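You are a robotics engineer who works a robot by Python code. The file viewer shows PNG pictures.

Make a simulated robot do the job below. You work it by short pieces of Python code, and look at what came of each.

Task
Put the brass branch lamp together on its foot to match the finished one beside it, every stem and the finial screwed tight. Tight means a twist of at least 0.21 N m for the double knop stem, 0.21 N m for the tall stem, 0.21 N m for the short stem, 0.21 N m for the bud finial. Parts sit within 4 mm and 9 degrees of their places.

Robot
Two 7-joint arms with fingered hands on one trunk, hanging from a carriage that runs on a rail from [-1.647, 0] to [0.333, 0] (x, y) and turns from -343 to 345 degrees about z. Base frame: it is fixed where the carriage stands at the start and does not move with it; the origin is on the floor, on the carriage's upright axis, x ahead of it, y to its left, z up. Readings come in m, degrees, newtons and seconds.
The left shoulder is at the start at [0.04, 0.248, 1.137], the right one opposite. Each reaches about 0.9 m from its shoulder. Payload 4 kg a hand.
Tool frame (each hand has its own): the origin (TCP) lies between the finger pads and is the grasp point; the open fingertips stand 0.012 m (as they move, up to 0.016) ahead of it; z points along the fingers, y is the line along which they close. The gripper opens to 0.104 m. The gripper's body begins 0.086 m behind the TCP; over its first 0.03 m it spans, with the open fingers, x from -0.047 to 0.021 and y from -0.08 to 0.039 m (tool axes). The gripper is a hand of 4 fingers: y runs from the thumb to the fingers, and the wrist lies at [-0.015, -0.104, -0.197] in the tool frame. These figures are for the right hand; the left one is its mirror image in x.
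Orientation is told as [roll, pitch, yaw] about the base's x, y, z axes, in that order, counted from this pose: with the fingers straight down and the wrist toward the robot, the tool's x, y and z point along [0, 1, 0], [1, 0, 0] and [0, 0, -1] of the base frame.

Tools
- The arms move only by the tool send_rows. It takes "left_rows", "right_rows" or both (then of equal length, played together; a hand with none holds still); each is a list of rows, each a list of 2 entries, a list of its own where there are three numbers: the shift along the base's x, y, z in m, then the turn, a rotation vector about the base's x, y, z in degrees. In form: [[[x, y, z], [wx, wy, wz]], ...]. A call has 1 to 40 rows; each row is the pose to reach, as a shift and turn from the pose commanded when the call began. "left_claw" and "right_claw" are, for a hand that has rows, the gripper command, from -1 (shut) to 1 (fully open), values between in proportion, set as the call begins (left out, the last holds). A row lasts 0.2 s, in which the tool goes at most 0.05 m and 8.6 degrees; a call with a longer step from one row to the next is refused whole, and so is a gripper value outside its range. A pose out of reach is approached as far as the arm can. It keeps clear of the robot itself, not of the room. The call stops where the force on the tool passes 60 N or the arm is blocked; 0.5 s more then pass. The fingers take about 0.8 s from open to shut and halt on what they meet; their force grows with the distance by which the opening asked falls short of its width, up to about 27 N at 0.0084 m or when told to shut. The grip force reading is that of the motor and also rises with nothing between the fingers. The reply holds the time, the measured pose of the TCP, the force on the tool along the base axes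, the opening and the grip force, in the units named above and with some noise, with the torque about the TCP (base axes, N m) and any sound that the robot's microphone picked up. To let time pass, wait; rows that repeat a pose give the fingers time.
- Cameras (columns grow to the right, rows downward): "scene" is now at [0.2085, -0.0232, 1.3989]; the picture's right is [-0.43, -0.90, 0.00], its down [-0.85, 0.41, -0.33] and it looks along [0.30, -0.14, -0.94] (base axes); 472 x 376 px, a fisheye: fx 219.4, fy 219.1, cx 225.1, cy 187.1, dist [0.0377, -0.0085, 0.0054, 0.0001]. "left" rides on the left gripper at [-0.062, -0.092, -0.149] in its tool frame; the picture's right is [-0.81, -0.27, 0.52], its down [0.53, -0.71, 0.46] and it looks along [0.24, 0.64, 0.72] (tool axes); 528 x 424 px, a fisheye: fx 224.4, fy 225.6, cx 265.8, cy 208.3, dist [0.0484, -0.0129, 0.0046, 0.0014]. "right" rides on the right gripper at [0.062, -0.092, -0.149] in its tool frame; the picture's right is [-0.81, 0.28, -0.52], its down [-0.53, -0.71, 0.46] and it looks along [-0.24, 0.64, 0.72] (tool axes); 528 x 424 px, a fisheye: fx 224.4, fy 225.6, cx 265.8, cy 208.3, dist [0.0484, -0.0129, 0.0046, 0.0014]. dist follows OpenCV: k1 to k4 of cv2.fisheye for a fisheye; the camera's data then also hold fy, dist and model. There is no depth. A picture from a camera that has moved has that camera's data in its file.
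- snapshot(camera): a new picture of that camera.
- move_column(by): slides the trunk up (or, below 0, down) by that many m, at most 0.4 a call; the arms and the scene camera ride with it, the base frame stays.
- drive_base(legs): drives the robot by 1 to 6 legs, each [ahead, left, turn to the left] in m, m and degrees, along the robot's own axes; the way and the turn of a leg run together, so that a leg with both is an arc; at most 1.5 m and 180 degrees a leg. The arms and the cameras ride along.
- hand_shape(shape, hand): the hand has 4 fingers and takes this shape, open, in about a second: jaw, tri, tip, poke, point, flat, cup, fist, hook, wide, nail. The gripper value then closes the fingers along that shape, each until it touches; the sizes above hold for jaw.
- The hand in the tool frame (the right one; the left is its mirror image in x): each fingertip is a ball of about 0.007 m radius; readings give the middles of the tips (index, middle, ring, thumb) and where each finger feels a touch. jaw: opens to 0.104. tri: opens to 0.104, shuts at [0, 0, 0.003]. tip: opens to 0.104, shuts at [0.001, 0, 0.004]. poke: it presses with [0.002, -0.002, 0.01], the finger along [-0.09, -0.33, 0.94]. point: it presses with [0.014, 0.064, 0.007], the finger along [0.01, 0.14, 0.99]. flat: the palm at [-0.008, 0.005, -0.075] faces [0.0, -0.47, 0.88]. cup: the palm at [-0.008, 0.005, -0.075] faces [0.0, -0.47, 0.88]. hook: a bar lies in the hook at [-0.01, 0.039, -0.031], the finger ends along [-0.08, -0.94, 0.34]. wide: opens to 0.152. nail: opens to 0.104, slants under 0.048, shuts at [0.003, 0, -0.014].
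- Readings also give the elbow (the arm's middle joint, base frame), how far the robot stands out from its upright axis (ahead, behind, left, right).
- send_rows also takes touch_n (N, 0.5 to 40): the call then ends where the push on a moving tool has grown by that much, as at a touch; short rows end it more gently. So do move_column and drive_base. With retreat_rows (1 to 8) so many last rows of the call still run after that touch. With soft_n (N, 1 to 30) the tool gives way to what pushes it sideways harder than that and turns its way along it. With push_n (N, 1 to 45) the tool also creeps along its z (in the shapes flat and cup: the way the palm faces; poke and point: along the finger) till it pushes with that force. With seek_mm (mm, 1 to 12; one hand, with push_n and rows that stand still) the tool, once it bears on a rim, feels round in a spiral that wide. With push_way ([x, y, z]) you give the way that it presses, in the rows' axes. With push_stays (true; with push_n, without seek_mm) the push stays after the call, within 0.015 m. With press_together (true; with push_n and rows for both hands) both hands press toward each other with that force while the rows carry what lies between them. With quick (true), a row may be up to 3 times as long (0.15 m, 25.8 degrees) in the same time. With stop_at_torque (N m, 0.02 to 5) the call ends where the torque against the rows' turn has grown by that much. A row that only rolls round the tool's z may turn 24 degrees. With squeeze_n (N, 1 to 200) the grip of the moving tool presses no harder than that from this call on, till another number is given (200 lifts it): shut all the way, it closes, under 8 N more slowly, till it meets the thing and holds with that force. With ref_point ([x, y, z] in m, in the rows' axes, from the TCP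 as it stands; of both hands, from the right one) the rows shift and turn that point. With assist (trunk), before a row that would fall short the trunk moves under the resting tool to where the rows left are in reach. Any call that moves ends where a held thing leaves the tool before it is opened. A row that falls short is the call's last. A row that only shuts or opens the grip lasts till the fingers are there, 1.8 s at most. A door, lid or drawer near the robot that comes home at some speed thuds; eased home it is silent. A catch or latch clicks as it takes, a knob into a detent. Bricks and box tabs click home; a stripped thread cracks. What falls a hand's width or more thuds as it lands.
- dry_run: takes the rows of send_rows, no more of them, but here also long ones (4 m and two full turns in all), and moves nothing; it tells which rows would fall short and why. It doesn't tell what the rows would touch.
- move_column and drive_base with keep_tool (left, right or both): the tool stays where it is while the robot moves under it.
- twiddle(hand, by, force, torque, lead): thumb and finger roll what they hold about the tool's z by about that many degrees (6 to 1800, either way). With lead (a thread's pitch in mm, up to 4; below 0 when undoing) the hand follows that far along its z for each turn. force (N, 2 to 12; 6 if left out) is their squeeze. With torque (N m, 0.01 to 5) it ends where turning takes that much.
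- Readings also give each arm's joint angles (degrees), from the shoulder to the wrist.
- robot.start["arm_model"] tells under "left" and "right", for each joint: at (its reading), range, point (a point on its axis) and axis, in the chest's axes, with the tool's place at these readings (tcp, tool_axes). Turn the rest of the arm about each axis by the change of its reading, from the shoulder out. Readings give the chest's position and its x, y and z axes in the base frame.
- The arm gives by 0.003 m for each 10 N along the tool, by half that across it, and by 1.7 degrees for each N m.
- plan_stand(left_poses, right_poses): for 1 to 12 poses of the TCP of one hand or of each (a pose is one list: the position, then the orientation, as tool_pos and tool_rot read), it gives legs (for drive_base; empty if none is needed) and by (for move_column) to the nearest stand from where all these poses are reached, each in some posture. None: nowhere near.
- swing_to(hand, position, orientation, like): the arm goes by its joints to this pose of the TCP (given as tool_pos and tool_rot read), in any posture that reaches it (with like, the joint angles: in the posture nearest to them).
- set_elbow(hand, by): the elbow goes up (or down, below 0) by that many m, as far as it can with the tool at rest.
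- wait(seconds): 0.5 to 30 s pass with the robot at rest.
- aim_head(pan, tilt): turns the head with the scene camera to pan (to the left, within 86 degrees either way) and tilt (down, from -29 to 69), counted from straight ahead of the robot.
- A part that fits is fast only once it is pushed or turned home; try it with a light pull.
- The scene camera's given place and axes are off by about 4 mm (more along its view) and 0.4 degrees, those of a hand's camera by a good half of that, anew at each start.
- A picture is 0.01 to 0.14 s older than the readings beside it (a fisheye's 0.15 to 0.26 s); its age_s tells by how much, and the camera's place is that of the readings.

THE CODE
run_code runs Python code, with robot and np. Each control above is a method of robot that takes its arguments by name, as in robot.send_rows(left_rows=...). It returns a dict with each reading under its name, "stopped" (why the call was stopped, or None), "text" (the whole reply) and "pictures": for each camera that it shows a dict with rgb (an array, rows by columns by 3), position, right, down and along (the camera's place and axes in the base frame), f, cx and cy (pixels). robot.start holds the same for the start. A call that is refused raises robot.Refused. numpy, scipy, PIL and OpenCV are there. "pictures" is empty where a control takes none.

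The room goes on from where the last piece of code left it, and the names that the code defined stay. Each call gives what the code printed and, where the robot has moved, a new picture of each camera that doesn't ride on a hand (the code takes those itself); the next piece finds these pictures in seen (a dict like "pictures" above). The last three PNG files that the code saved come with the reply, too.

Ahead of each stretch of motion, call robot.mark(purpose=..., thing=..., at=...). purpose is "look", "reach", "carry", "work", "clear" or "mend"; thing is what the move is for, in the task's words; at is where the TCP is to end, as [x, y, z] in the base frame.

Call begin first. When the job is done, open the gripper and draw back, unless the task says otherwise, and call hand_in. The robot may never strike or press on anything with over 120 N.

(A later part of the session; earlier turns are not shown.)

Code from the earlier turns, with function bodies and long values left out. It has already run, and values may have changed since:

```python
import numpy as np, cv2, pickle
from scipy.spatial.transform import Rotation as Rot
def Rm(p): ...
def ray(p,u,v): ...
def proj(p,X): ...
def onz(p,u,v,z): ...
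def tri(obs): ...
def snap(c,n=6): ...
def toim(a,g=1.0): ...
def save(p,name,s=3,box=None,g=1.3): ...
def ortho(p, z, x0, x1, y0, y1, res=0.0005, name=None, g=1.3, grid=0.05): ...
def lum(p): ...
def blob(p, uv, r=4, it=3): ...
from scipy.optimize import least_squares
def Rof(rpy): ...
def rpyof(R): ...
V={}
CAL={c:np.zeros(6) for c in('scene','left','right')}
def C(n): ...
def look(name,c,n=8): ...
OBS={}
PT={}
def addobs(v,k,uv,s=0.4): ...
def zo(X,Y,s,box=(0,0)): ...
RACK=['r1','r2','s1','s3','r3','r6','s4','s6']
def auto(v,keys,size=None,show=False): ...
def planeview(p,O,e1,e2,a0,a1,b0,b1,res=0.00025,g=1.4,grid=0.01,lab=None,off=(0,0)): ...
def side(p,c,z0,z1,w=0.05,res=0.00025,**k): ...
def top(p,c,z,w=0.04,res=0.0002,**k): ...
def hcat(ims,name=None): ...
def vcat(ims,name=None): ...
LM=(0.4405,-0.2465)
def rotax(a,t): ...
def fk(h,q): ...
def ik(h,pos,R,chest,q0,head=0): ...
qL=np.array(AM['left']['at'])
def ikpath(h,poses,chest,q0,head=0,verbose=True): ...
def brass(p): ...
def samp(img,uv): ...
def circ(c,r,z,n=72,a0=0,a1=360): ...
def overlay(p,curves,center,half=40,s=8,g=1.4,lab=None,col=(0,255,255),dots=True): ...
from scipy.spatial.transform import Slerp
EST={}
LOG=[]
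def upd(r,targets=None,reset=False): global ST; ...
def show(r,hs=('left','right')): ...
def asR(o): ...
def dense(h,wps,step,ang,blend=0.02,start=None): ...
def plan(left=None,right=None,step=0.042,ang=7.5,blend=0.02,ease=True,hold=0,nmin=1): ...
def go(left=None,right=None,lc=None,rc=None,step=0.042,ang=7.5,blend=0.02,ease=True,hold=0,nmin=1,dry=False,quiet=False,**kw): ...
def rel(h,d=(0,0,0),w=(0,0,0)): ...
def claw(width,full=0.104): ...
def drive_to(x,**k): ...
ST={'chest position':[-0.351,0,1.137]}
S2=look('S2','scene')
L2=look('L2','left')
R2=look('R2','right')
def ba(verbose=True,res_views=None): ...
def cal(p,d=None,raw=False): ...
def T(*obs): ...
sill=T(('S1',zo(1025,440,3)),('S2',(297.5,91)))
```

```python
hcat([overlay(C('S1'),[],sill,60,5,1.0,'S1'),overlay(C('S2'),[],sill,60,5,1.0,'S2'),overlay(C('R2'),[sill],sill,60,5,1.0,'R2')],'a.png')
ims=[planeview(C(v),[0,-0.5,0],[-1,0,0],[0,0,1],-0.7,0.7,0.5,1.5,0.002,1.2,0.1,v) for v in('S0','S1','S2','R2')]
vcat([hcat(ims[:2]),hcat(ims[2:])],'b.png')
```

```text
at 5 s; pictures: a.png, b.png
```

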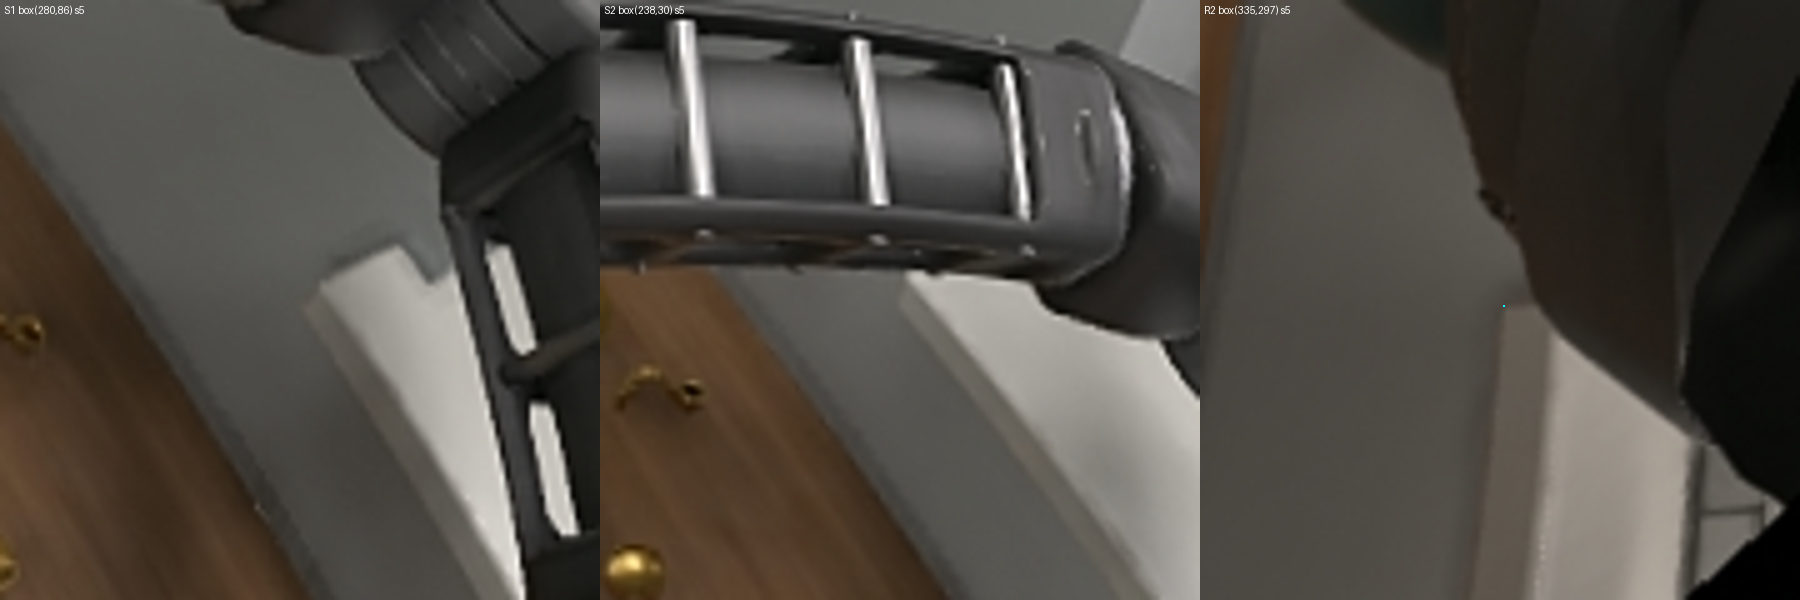

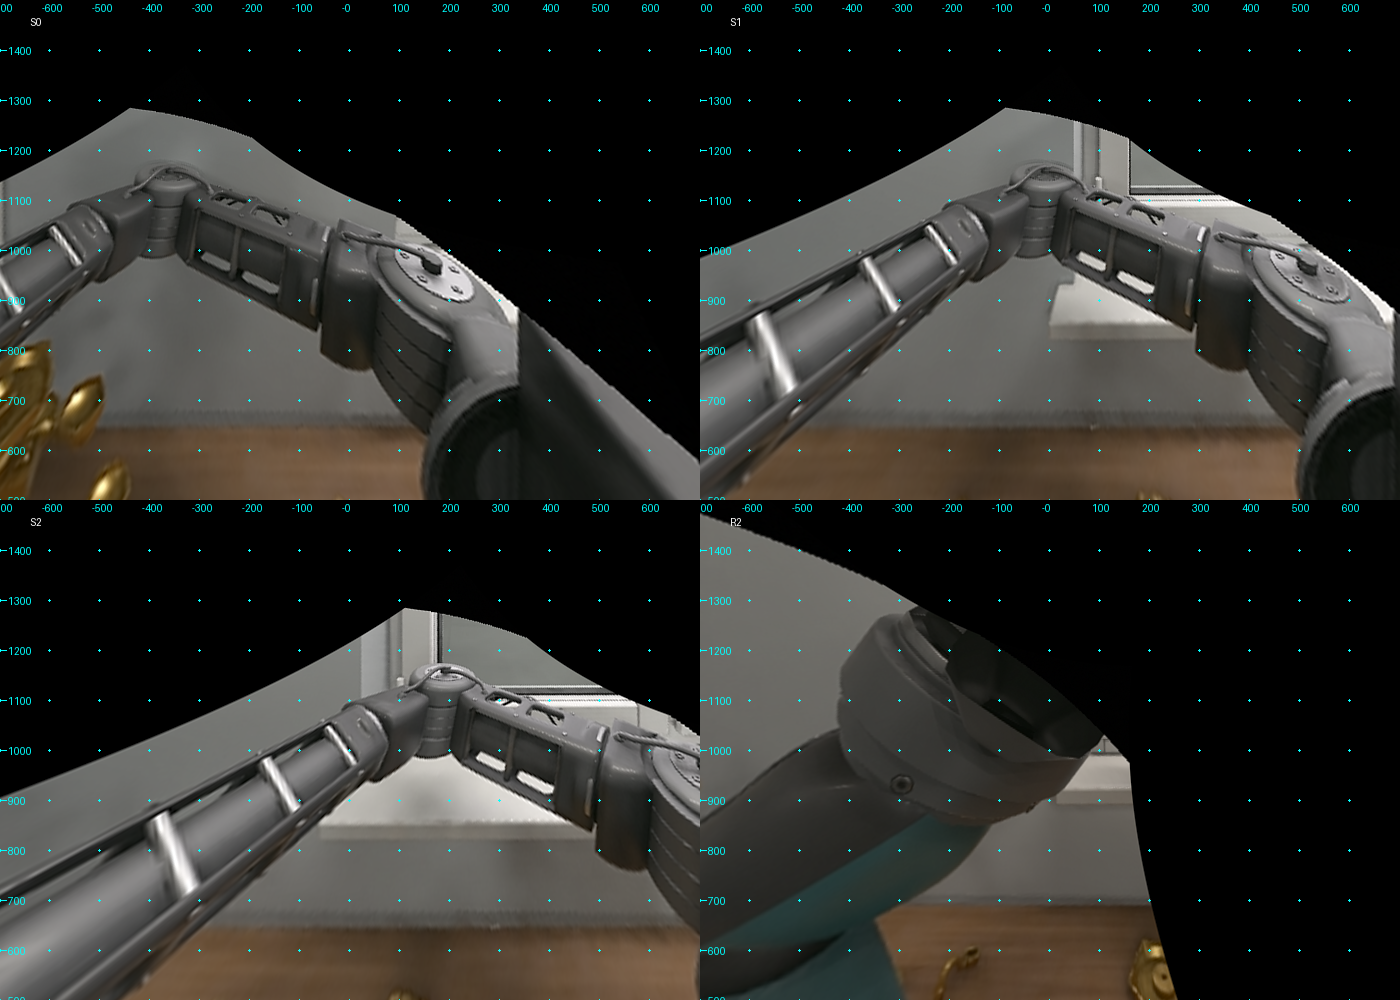

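```python
robot.mark(purpose="reach",thing="double knop stem",at=[-0.193,-0.005,0.845])
r=robot.move_column(by=0.13); upd(r,reset=True); show(r)
S3=look('S3','scene');L3=look('L3','left');R3=look('R3','right')
go(left=[([-0.2,0.09,0.95],[0,0,-45])],dry=True)
go(left=[([-0.2,0.09,0.95],[0,0,-45]),([-0.193,-0.005,0.92],[0,0,-45]),([-0.193,-0.005,0.845],[0,0,-45])],dry=True)
```

```text
t 7.0 stopped: None chest [-0.5506, 0.0001, 1.2668]
  left [-0.1389, 0.3642, 1.2131] [0.0, 0.0, -0.1] F [-0.3, -0.1, 0.5] T [0.03, 0.0, 0.0] w 0.1037 g 0.0 jaw q [12.7, 77.8, 20.3, 132.3, 78.8, -94.2, 37.3] elb [-0.4676, 0.5692, 1.2174]
  right [-0.0113, -0.0396, 1.1613] [0.0, 0.0, -0.1] F [0.2, -0.3, -0.2] T [-0.02, 0.0, -0.01] w 0.1035 g 0.0 jaw q [94.4, 30.3, -80.4, 107.6, -118.9, 91.1, -105.4] elb [-0.2152, -0.3861, 1.2938]
11 rows: left hand would fall short: row 4, 5, 6, 7, 8, 9, 10, 11 (row 4: joint 4 at its end (1 is at the shoulder); short by 0.007 m and 1.0 degrees; another posture of the arm reaches the last pose; with assist the robot looks for a place from which the rows are in reach)
left fingertips at the last pose, as now bent (base frame): [[-0.162, 0.045, 0.948], [-0.149, 0.056, 0.947], [-0.137, 0.067, 0.951], [-0.241, 0.131, 0.949]]
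15 rows: left hand would fall short: row 4, 5, 6, 7, 8, 9, 10, 11, 12, 13 (row 4: joint 4 at its end (1 is at the shoulder); short by 0.011 m and 1.0 degrees; another posture of the arm reaches the last pose; with assist the robot looks for a place from which the rows are in reach)
left fingertips at the last pose, as now bent (base frame): [[-0.155, -0.05, 0.843], [-0.142, -0.039, 0.842], [-0.13, -0.028, 0.846], [-0.234, 0.036, 0.844]]
at 7 s; pictures: scene
```

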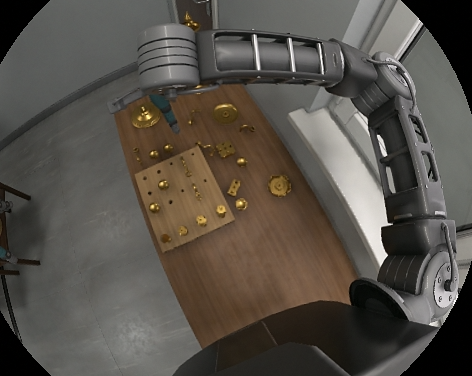

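```python
W=[([-0.10,0.28,1.03],[0,0,-20]),([-0.165,0.13,0.925],[0,0,-45])]
r=go(left=W+[([-0.193,-0.005,0.925],[0,0,-45]),([-0.193,-0.005,0.845],[0,0,-45])],dry=True)
r=go(left=W,dry=True,blend=0.05)
if 'short' not in r['text']:
    r=go(left=W,blend=0.05,lc=claw(0.06))
    L4=look('L4','left'); S4=look('S4','scene')
    save(L4,'a.png',2.5); save(S4,'b.png',3)
```

```text
16 rows: every row is in reach
left fingertips at the last pose, as now bent (base frame): [[-0.155, -0.05, 0.843], [-0.142, -0.039, 0.842], [-0.13, -0.028, 0.846], [-0.234, 0.036, 0.844]]
11 rows: every row is in reach
left fingertips at the last pose, as now bent (base frame): [[-0.127, 0.085, 0.923], [-0.114, 0.096, 0.922], [-0.102, 0.107, 0.926], [-0.206, 0.171, 0.924]]
t 9.7 stopped: None chest [-0.5506, -0.0001, 1.2669]
  left [-0.165, 0.1289, 0.9262] [0.3, 0.1, -44.7] F [-0.3, -0.3, 0.3] T [0.02, 0.01, 0.0] w 0.0588 g 0.1 jaw q [11.5, 50.2, -35.1, 134.9, 41.5, -68.5, 11.8] elb [-0.4404, 0.4862, 1.0517]
  > left joints allow a turn about the tool's z of: [210.0, -100.0]
at 10 s; pictures: scene, a.png, b.png
```

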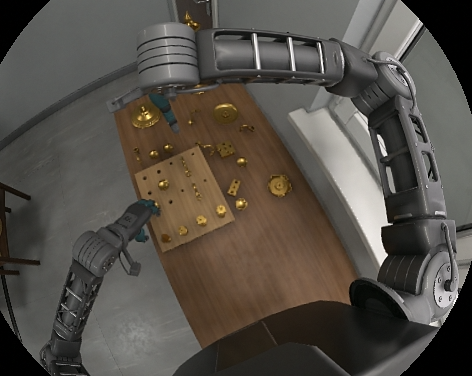

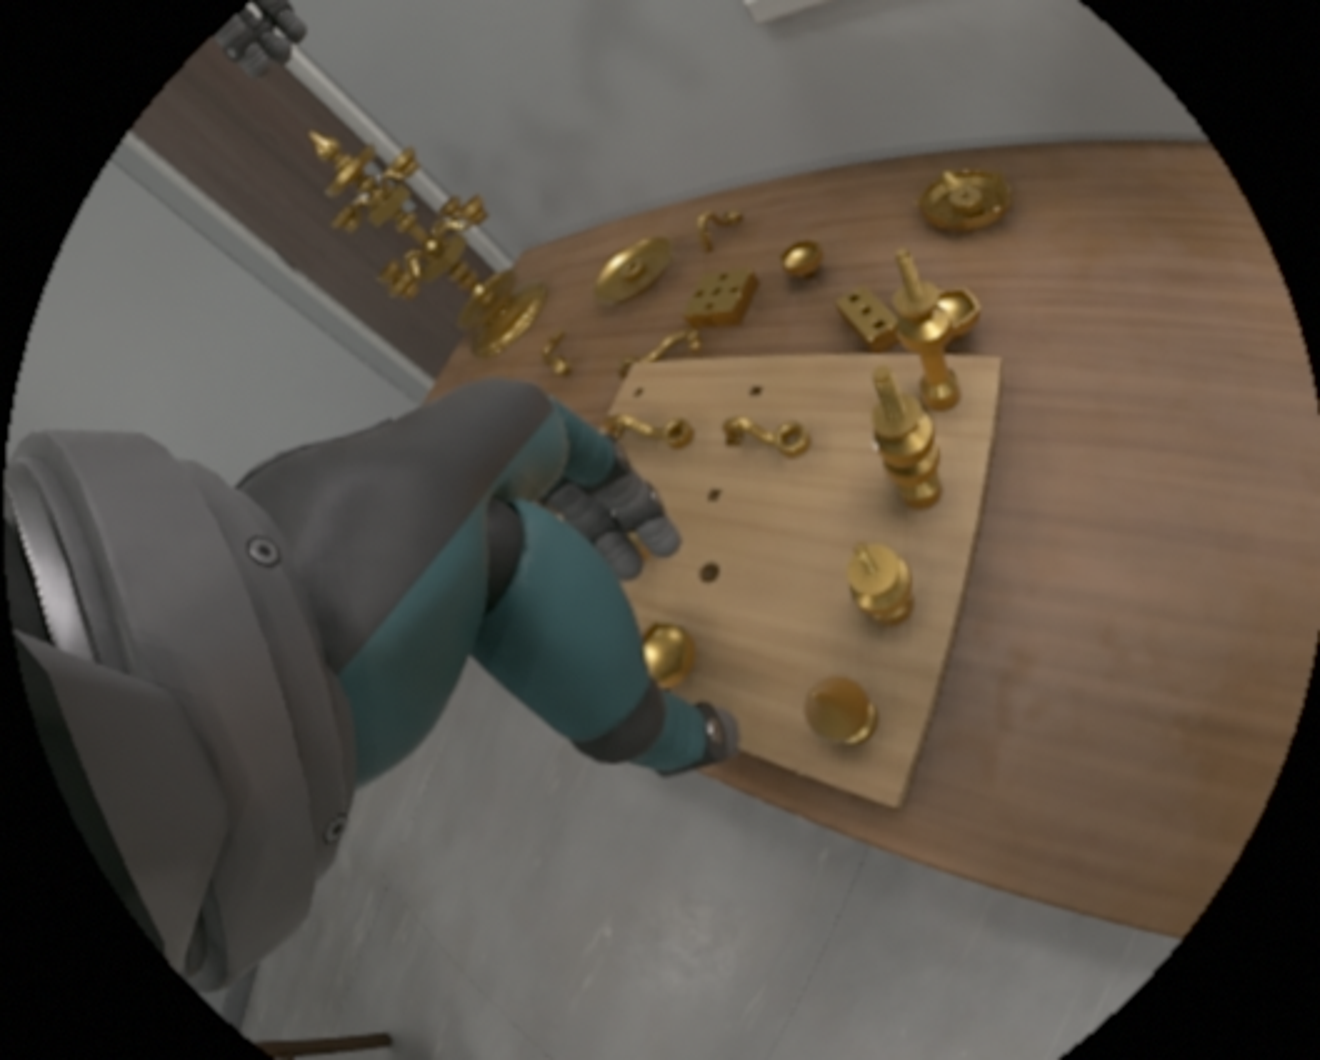

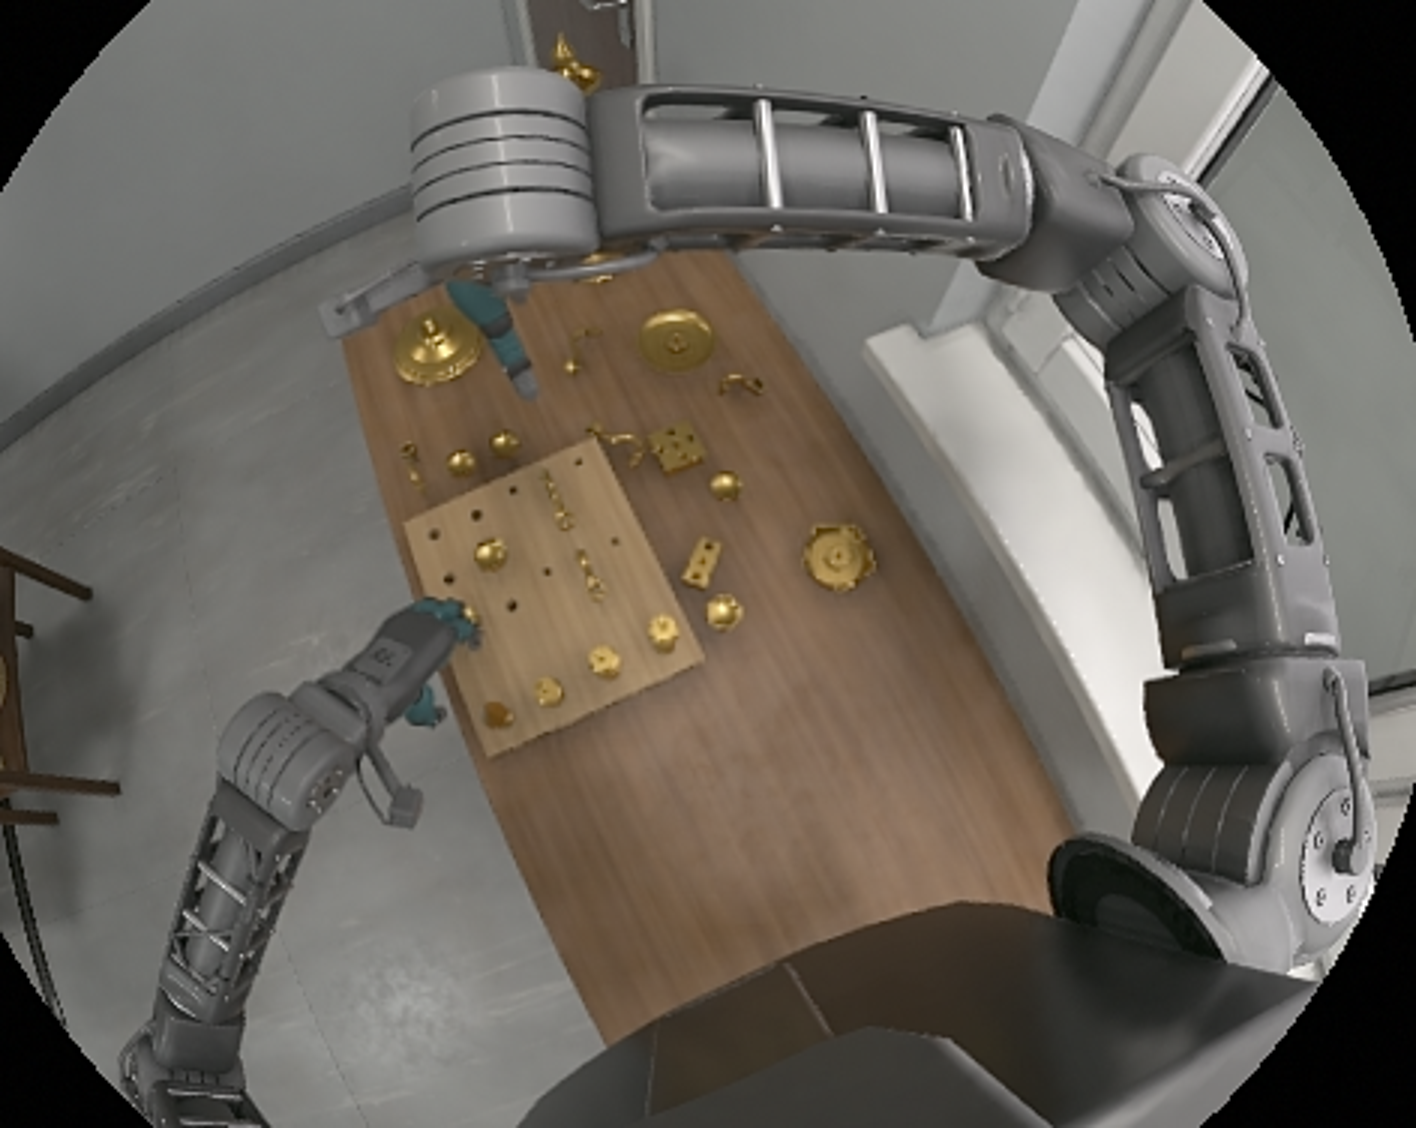

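```python
print(auto('S3',RACK),auto('L3',RACK),auto('R3',RACK),auto('L4',['s3','s4','s6','r6']),auto('S4',RACK))
# rack corners and hub holes as further points
addobs('L4','k1',zo(1001,357,2.5),.5); addobs('L4','k2',zo(901,806,2.5),.7)
addobs('S1','k1',zo(1148,678,8,(125,190)),.5); addobs('S2','k1',zo(744,708,7,(130,110)),.5)
del OBS[('L4','k2')]
PT['k1']=np.array([-0.225,-0.11,0.78])
HUB={'h0':(0.040,-0.208),'hA':(0.062,-0.208),'hB':(0.040,-0.187),'hC':(0.018,-0.208),'hD':(0.040,-0.229)}
for k,uv in zip(('h0','hA','hB','hC','hD'),((974,1052),(1000,970),(894,1032),(945,1132),(1049,1070))):
    b=blob(C('R1'),zo(*uv,8,(120,270)),4.5); addobs('R1',k,b[0],.3); PT[k]=onz(C('R1'),*b[0],0.778)
for k,uv in zip(('h0','hA','hB','hC','hD'),((957,571),(939,533),(922,591),(976,606),(993,548))):
    b=blob(C('S0'),zo(*uv,6,(150,190)),3.2); addobs('S0',k,b[0],.3)
for k,uv in zip(('g0','gA','gB'),((1465,524),(1535,494),(1394,553))):
    b=blob(C('R2'),zo(*uv,7,(20,300)),4.5); addobs('R2',k,b[0],.3); PT[k]=onz(C('R2'),*b[0],0.778)
for k,uv in zip(('g0','gA','gB'),((1134,341),(1155,288),(1115,394))):
    b=blob(C('S1'),zo(*uv,8,(125,190)),3.2); addobs('S1',k,b[0],.3)
for k,uv in zip(('g0','gA','gB'),((866,311),(853,297),(879,325))):
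    b=blob(C('L4'),zo(*uv,2.5),3.2); addobs('L4',k,b[0],.4)
ba()
def simik(h,q0,wps,chest,start,blend=0.02,W=None):
    PP,RR,c=dense(h,wps,0.042,7.5,blend,start); q=np.array(q0,float); out=[]
    W=np.ones(7) if W is None else W
    for i in list(range(0,len(PP),4))+[len(PP)-1]:
        for it in range(2):
            p,R,pts,ax=fk(h,q)
            J=np.vstack([np.cross(ax,p-pts).T,ax.T]); e=np.concatenate([PP[i]-chest-p,Rot.from_matrix(RR[i].as_matrix()@R.T).as_rotvec()])
            q=q+np.degrees(W*(J.T@np.linalg.solve((J*W)@J.T+1e-6*np.eye(6),e)))
        out.append((q.copy(),pts[3]+chest))
    return out
o=simik('left',qL,W,np.array([-0.5506,0,1.267]),(np.array([-0.1389,0.3642,1.2131]),Rof([0,0,0])),0.05); print(o[-1], ST['left_joint angles'])
DK=(-0.193,-0.005)
hcat([side(C('L4'),c,0.76,0.93,0.03,0.00017,lab=n) for n,c in(('DK',DK),('tall',(-0.193,-0.0744)),('short',(-0.193,0.0645)),('fin',(-0.193,0.134)))],'a.png')
```

```text
['r1', 'r2', 's1', 's3', 'r3', 'r6', 's4', 's6'] ['r1', 'r2', 's1', 's3', 'r3', 'r6', 's4', 's6'] ['r1', 'r2', 's1', 's3', 'r3', 'r6', 's4', 's6'] ['s3', 's4', 's6', 'r6'] ['r1', 'r2', 's1', 's3', 'r3', 'r6', 's4', 's6']
scene [-0.1  1.5  4.4] [-0.43 -0.35  0.  ] sd [2.  2.2 2.3] [0.17 0.15 0.11]
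left [-0.   1.1 -2.3] [-0.22  0.02  0.05] sd [1.3 1.4 2.1] [0.13 0.12 0.11]
right [-0.7  0.2 -7.2] [-0.03 -0.22 -0.22] sd [1.5 1.3 2.3] [0.13 0.16 0.13]
g0 [-0.1229 -0.158   0.7792]; gA [-0.1092 -0.1739  0.7787]; gB [-0.1367 -0.1429  0.7788]; h0 [ 0.0333 -0.1995  0.7773]; hA [ 0.0538 -0.2006  0.7746]; hB [ 0.0328 -0.1803  0.7745]; hC [ 0.0121 -0.2008  0.7744]; hD [ 0.033  -0.2207  0.7762]; k1 [-0.2299 -0.1065  0.7863]; r1 [0.0541 0.1307 0.7847]; r2 [0.054  0.071  0.7847]; r3 [-0.0107  0.1307  0.7847]; r6 [-0.0757  0.071   0.7847]; s1 [0.0641 0.0162 0.7847]; s3 [ 0.0639 -0.0732  0.7847]; s4 [-0.0556  0.0163  0.7847]; s6 [-0.0557 -0.0735  0.7847]; tc [0.5582 0.1879 0.7557]
sd r2 [1.5 1.3 2.3]
L0 [-0. -0.  0.] [ 0. -0. -0.] maxres 0.05
L1 [-0.1 -1.1  0.4] [ 0.04 -0.04 -0.05] maxres 0.72
L2 [ 0.4  0.5 -0.2] [-0.02  0.04  0.03] maxres 0.36
L3 [ 0.3  0.3 -0.1] [-0.04  0.04  0.02] maxres 0.14
L4 [-0.6  0.1 -0.1] [ 0.   -0.03  0.  ] maxres 0.23
R0 [0.1 0.3 0.1] [-0.01  0.01 -0.01] maxres 0.75
R1 [ 0.1 -0.9  0.1] [0.03 0.01 0.02] maxres 0.21
R2 [-0.4  0.3 -0.3] [-0.01 -0.04 -0.02] maxres 0.23
R3 [ 0.1  0.1 -0.1] [-0.01  0.   -0.01] maxres 0.12
S0 [ 0.2  0.3 -0.1] [-0.03  0.01 -0.02] maxres 0.23
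S1 [-0.4 -0.7  0. ] [ 0.07 -0.04  0.02] maxres 0.24
S2 [ 0.1  0.4 -0. ] [-0.05  0.01 -0.01] maxres 0.18
S3 [ 0.  -0.1  0. ] [0.01 0.   0.01] maxres 0.2
S4 [0.  0.1 0.1] [-0.01  0.    0.  ] maxres 0.19
(array([ 10.8906,  49.9228, -34.4291, 134.5039,  41.9778, -68.1305,  10.7718]), array([-0.4437,  0.4853,  1.0536])) [11.5, 50.2, -35.1, 134.9, 41.5, -68.5, 11.8]
at 10 s; pictures: a.png
```

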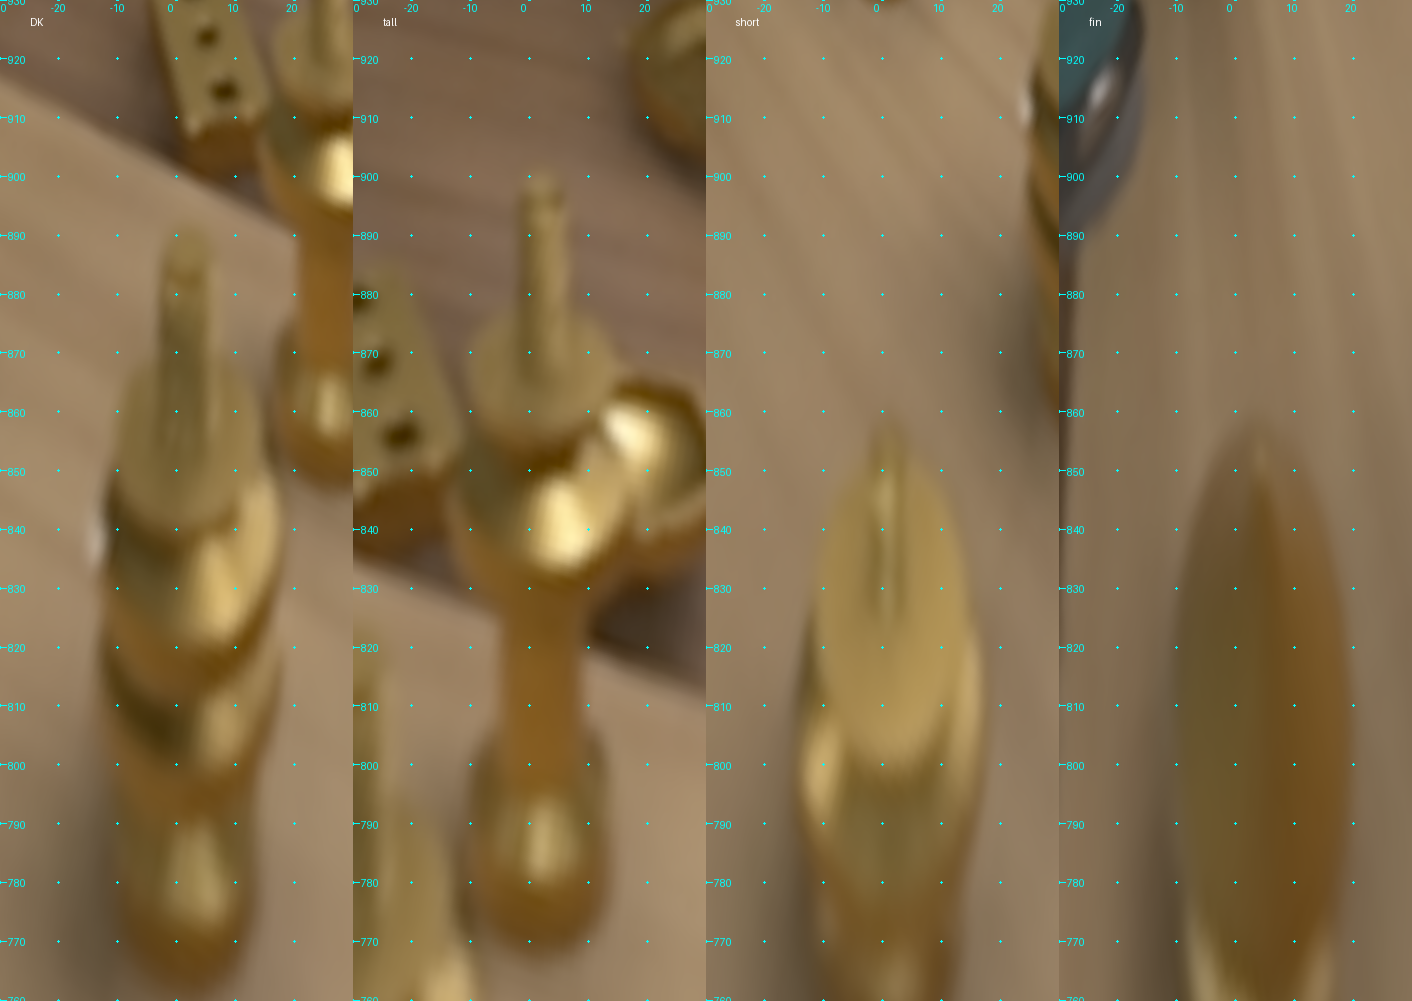

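```python
r=robot.hand_shape(shape='tri',hand='left'); upd(r); show(r,('left',)); print(r['left_fingertips'])
go(left=[([-0.196,-0.004,0.915],[0,0,-45])],lc=claw(0.055)); print(ST['left_fingertips'])
L5=look('L5','left'); S5=look('S5','scene')
save(L5,'a.png',2.5)
hcat([side(C(v),(-0.196,-0.004),0.76,0.93,0.03,0.00017,lab=v) for v in('L4','L5','R2','L2','S4')],'b.png')
```

```text
t 10.6 stopped: None chest [-0.5506, 0.0, 1.2669]
  left [-0.1649, 0.1293, 0.9264] [0.0, 0.3, -44.7] F [0.5, 0.0, 0.4] T [0.01, 0.01, -0.01] w 0.0981 g 0.2 tri q [11.5, 50.2, -35.0, 134.9, 41.6, -68.5, 11.9] elb [-0.4392, 0.4878, 1.0567]
[[-0.0086, 0.0574, 0.0029], [0.0093, 0.0591, 0.0039], [0.0255, -0.0075, -0.0527], [0.0008, -0.0587, 0.0018]]
t 12.2 stopped: None chest [-0.5506, 0.0001, 1.2669]
  left [-0.1957, -0.0033, 0.9163] [0.1, 0.2, -45.2] F [0.3, -0.5, 0.6] T [0.0, -0.02, -0.04] w 0.0546 g 0.1 tri q [17.6, 27.6, -52.5, 130.7, 20.9, -80.8, 20.3] elb [-0.3973, 0.3761, 0.9858]
  > left joints allow a turn about the tool's z of: [220.0, -80.0]
[[-0.0089, 0.0341, 0.0038], [0.0086, 0.0336, 0.0041], [0.024, -0.0071, -0.0549], [-0.0001, -0.0351, 0.0036]]
at 12 s; pictures: scene, a.png, b.png
```

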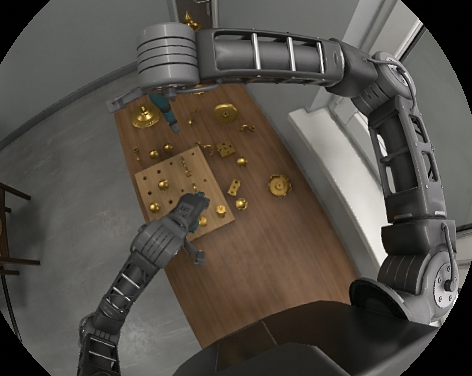

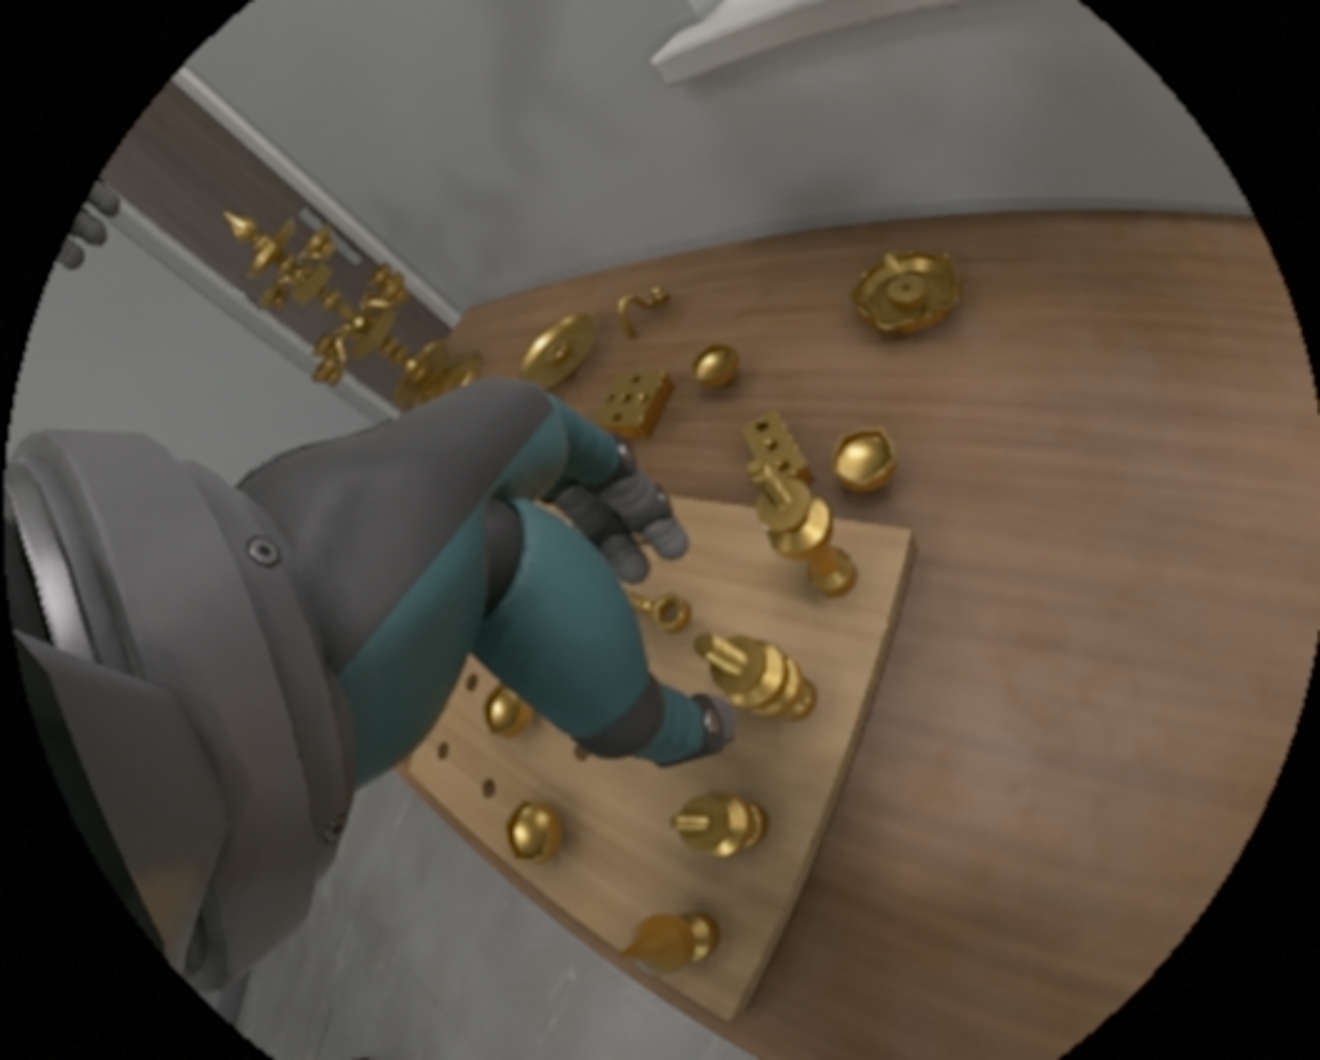

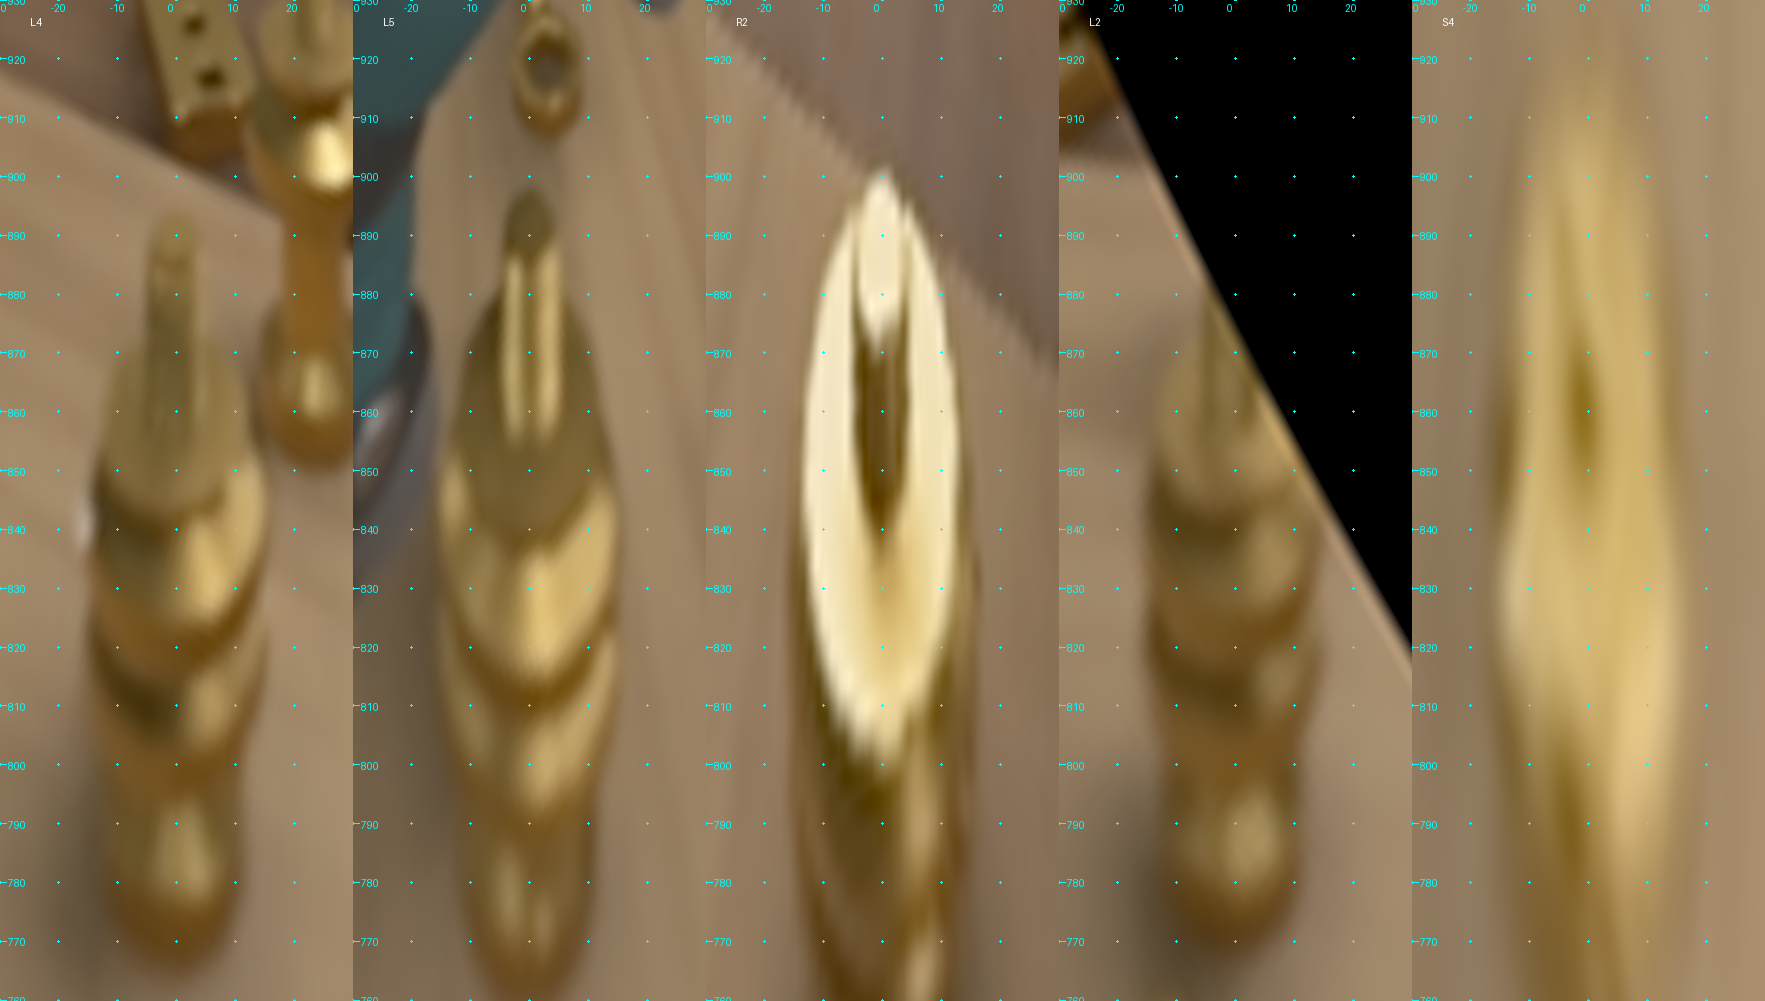

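```python
def sphere_outline(p,c,r,n=24):
    d=np.array(c)-p['position']; d/=np.linalg.norm(d); a=np.cross(d,[0,0,1.]);a/=np.linalg.norm(a);b=np.cross(d,a)
    t=np.linspace(0,2*np.pi,n); return np.array(c)+r*(np.cos(t)[:,None]*a+np.sin(t)[:,None]*b)
def tips(h): return EST[h][0]+np.array(ST[h+'_fingertips'])@EST[h][1].T
print(auto('L5',['r1','r3']),auto('S5',['r1','r2','s1','s3','r3']))
for k,uv in zip(('g0','gA'),((773,443),(762,427))):
    b=blob(C('L5'),zo(*uv,2.5),3.5); addobs('L5',k,b[0],.4)
addobs('L5','k1',zo(911,529,2.5),.5)
ba(res_views=['L4','L5'])
p=C('L5')
hcat([overlay(p,[sphere_outline(p,t,0.007) for t in tips('left')]+[EST['left'][0]],EST['left'][0],65,8,lab='L5'),overlay(C('L4'),[],[-0.196,-0.004,0.85],45,8,lab='L4')],'a.png')
```

```text
['r1', 'r3'] ['r1', 'r2', 's1', 's3', 'r3']
scene [0.2 1.  4.8] [-0.42 -0.35 -0.01] sd [1.9 2.1 2.3] [0.16 0.15 0.1 ]
left [ 0.4  1.  -2.4] [-0.21 -0.01 -0.  ] sd [1.3 1.3 2. ] [0.12 0.11 0.09]
right [-0.4  0.2 -6.7] [-0.01 -0.21 -0.22] sd [1.4 1.3 2.3] [0.12 0.16 0.13]
g0 [-0.1223 -0.1583  0.7792]; gA [-0.1086 -0.1738  0.7793]; gB [-0.1361 -0.1433  0.7789]; h0 [ 0.0339 -0.1999  0.7773]; hA [ 0.0543 -0.201   0.7746]; hB [ 0.0334 -0.1807  0.7745]; hC [ 0.0127 -0.2012  0.7744]; hD [ 0.0336 -0.2211  0.7762]; k1 [-0.2295 -0.1076  0.7862]; r1 [0.0546 0.1302 0.7847]; r2 [0.0545 0.0706 0.7846]; r3 [-0.0102  0.1302  0.7846]; r6 [-0.0753  0.0705  0.7847]; s1 [0.0646 0.0158 0.7847]; s3 [ 0.0645 -0.0736  0.7847]; s4 [-0.0551  0.0158  0.7847]; s6 [-0.0552 -0.0739  0.7847]; tc [0.5587 0.1876 0.7558]
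sd r2 [1.4 1.2 2.3]
L4 [-1.  -0.1  0.1] [ 0.01 -0.05  0.  ] maxres 0.18
L5 [ 0.2  0.2 -0.3] [-0.01  0.01 -0.01] maxres 0.34
at 12 s; pictures: a.png
```

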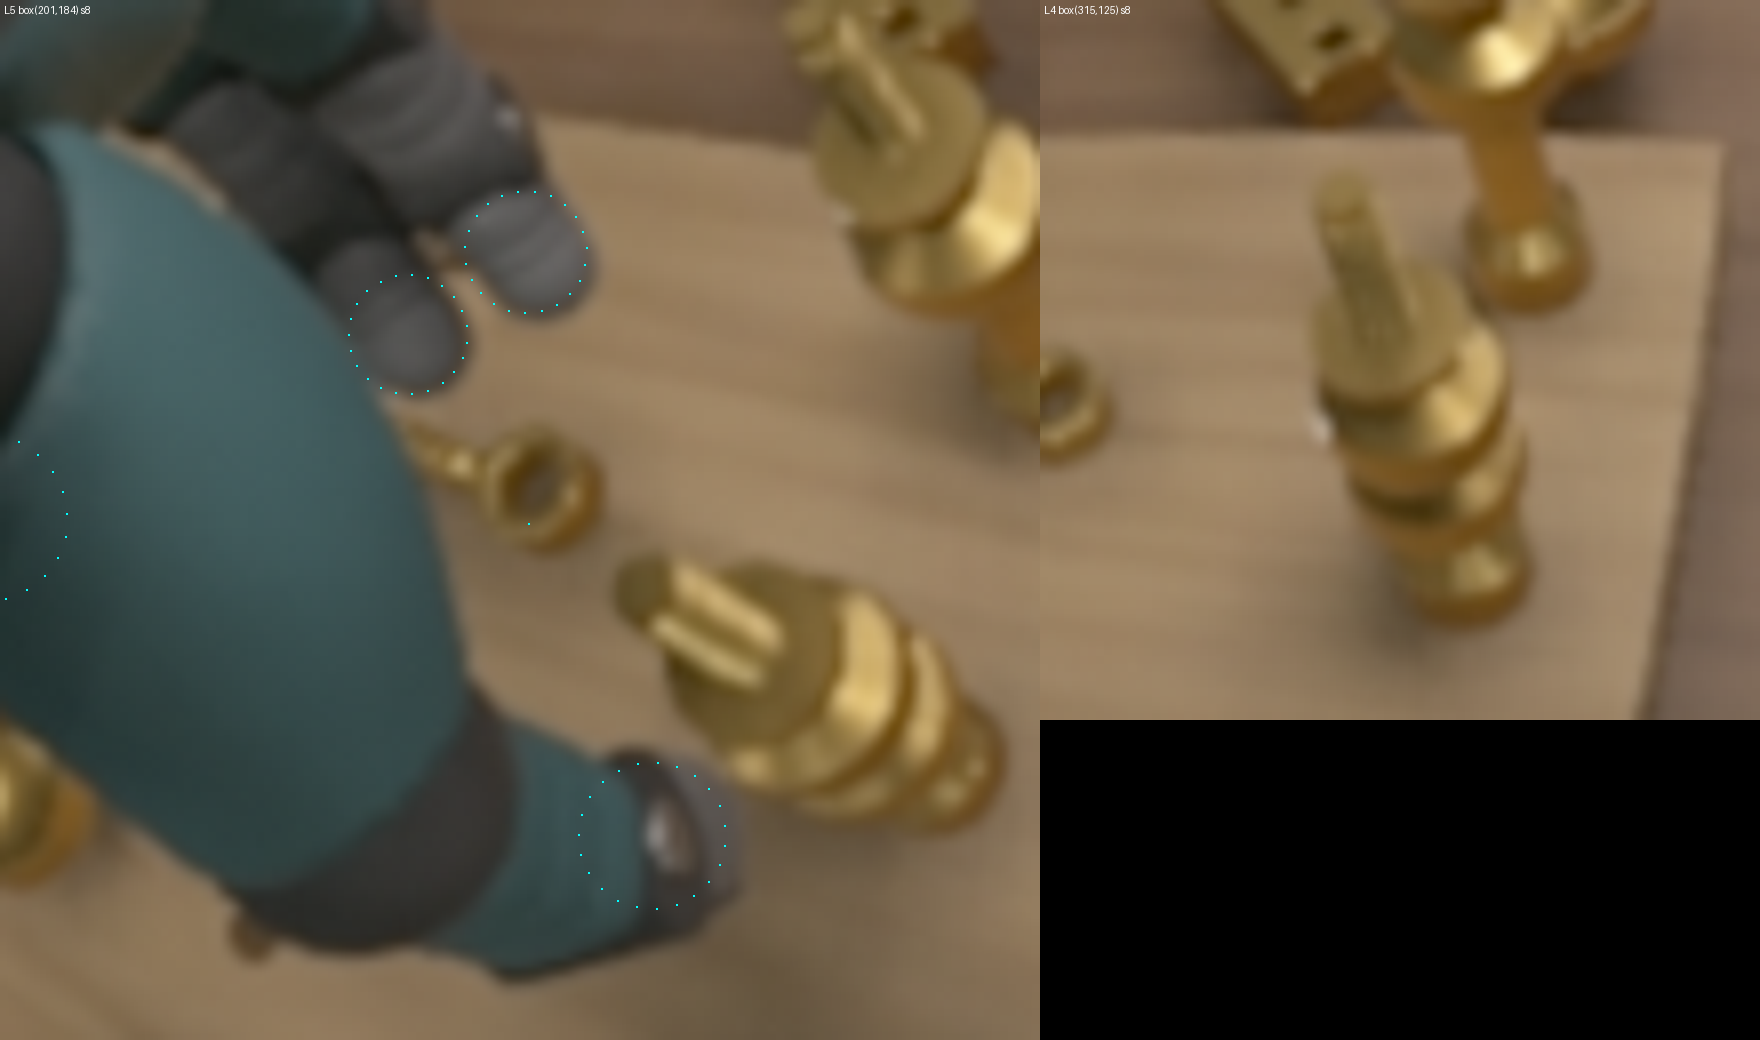

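```python
def grip(h,c=-1,sq=None,n=1,**k):
    kw={h+'_rows':[[[0,0,0],[0,0,0]]]*n,h+'_claw':c}; kw.update(k)
    if sq: kw['squeeze_n']=sq
    r=robot.send_rows(**kw); upd(r); show(r,(h,)); print('  tips',r[h+'_fingertips']); return r
yd=Rof([0,0,-45])[:,1]
g=np.array([-0.1955,-0.004,0.837])-0.001*yd
go(left=[(g,[0,0,-45])],step=0.03)
grip('left',-1,7)
L6=look('L6','left'); p=L6
overlay(p,[sphere_outline(p,t,0.007) for t in tips('left')]+[EST['left'][0]],EST['left'][0],65,8,lab='L6').save('a.png')
```

```text
t 13.4 stopped: None chest [-0.5506, -0.0001, 1.2669]
  left [-0.1964, -0.0042, 0.8356] [-0.2, -0.3, -45.3] F [0.1, -0.6, -0.7] T [-0.02, 0.01, -0.04] w 0.0549 g 0.1 tri q [12.1, 29.6, -55.2, 122.3, 16.0, -67.1, 18.8] elb [-0.4312, 0.385, 0.9836]
  > left joints allow a turn about the tool's z of: [220.0, -90.0]
t 15.6 stopped: None chest [-0.5507, -0.0001, 1.2669]
  left [-0.1964, -0.0043, 0.8357] [-0.2, -0.3, -45.3] F [-0.2, -0.8, 0.7] T [-0.03, -0.02, 0.04] w 0.0236 g 5.4 tri q [12.1, 29.5, -55.2, 122.3, 16.0, -67.1, 18.8] elb [-0.4307, 0.3847, 0.9843]
  > left_mean force: [-0.03, -0.26, 0.03]
  > left_touch: [[-0.0057, 0.0143, -0.0007], [0.0067, 0.0159, 0.0011], -, [0.001, -0.0148, 0.0012]]
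  > right_mean force: [0.03, -0.04, 0.09]
  > left joints allow a turn about the tool's z of: [220.0, -90.0]
  tips [[-0.0096, 0.0167, 0.0039], [0.0096, 0.0207, 0.0027], [0.0254, -0.0074, -0.06], [0.0005, -0.0196, 0.0031]]
at 16 s; pictures: scene, a.png
```

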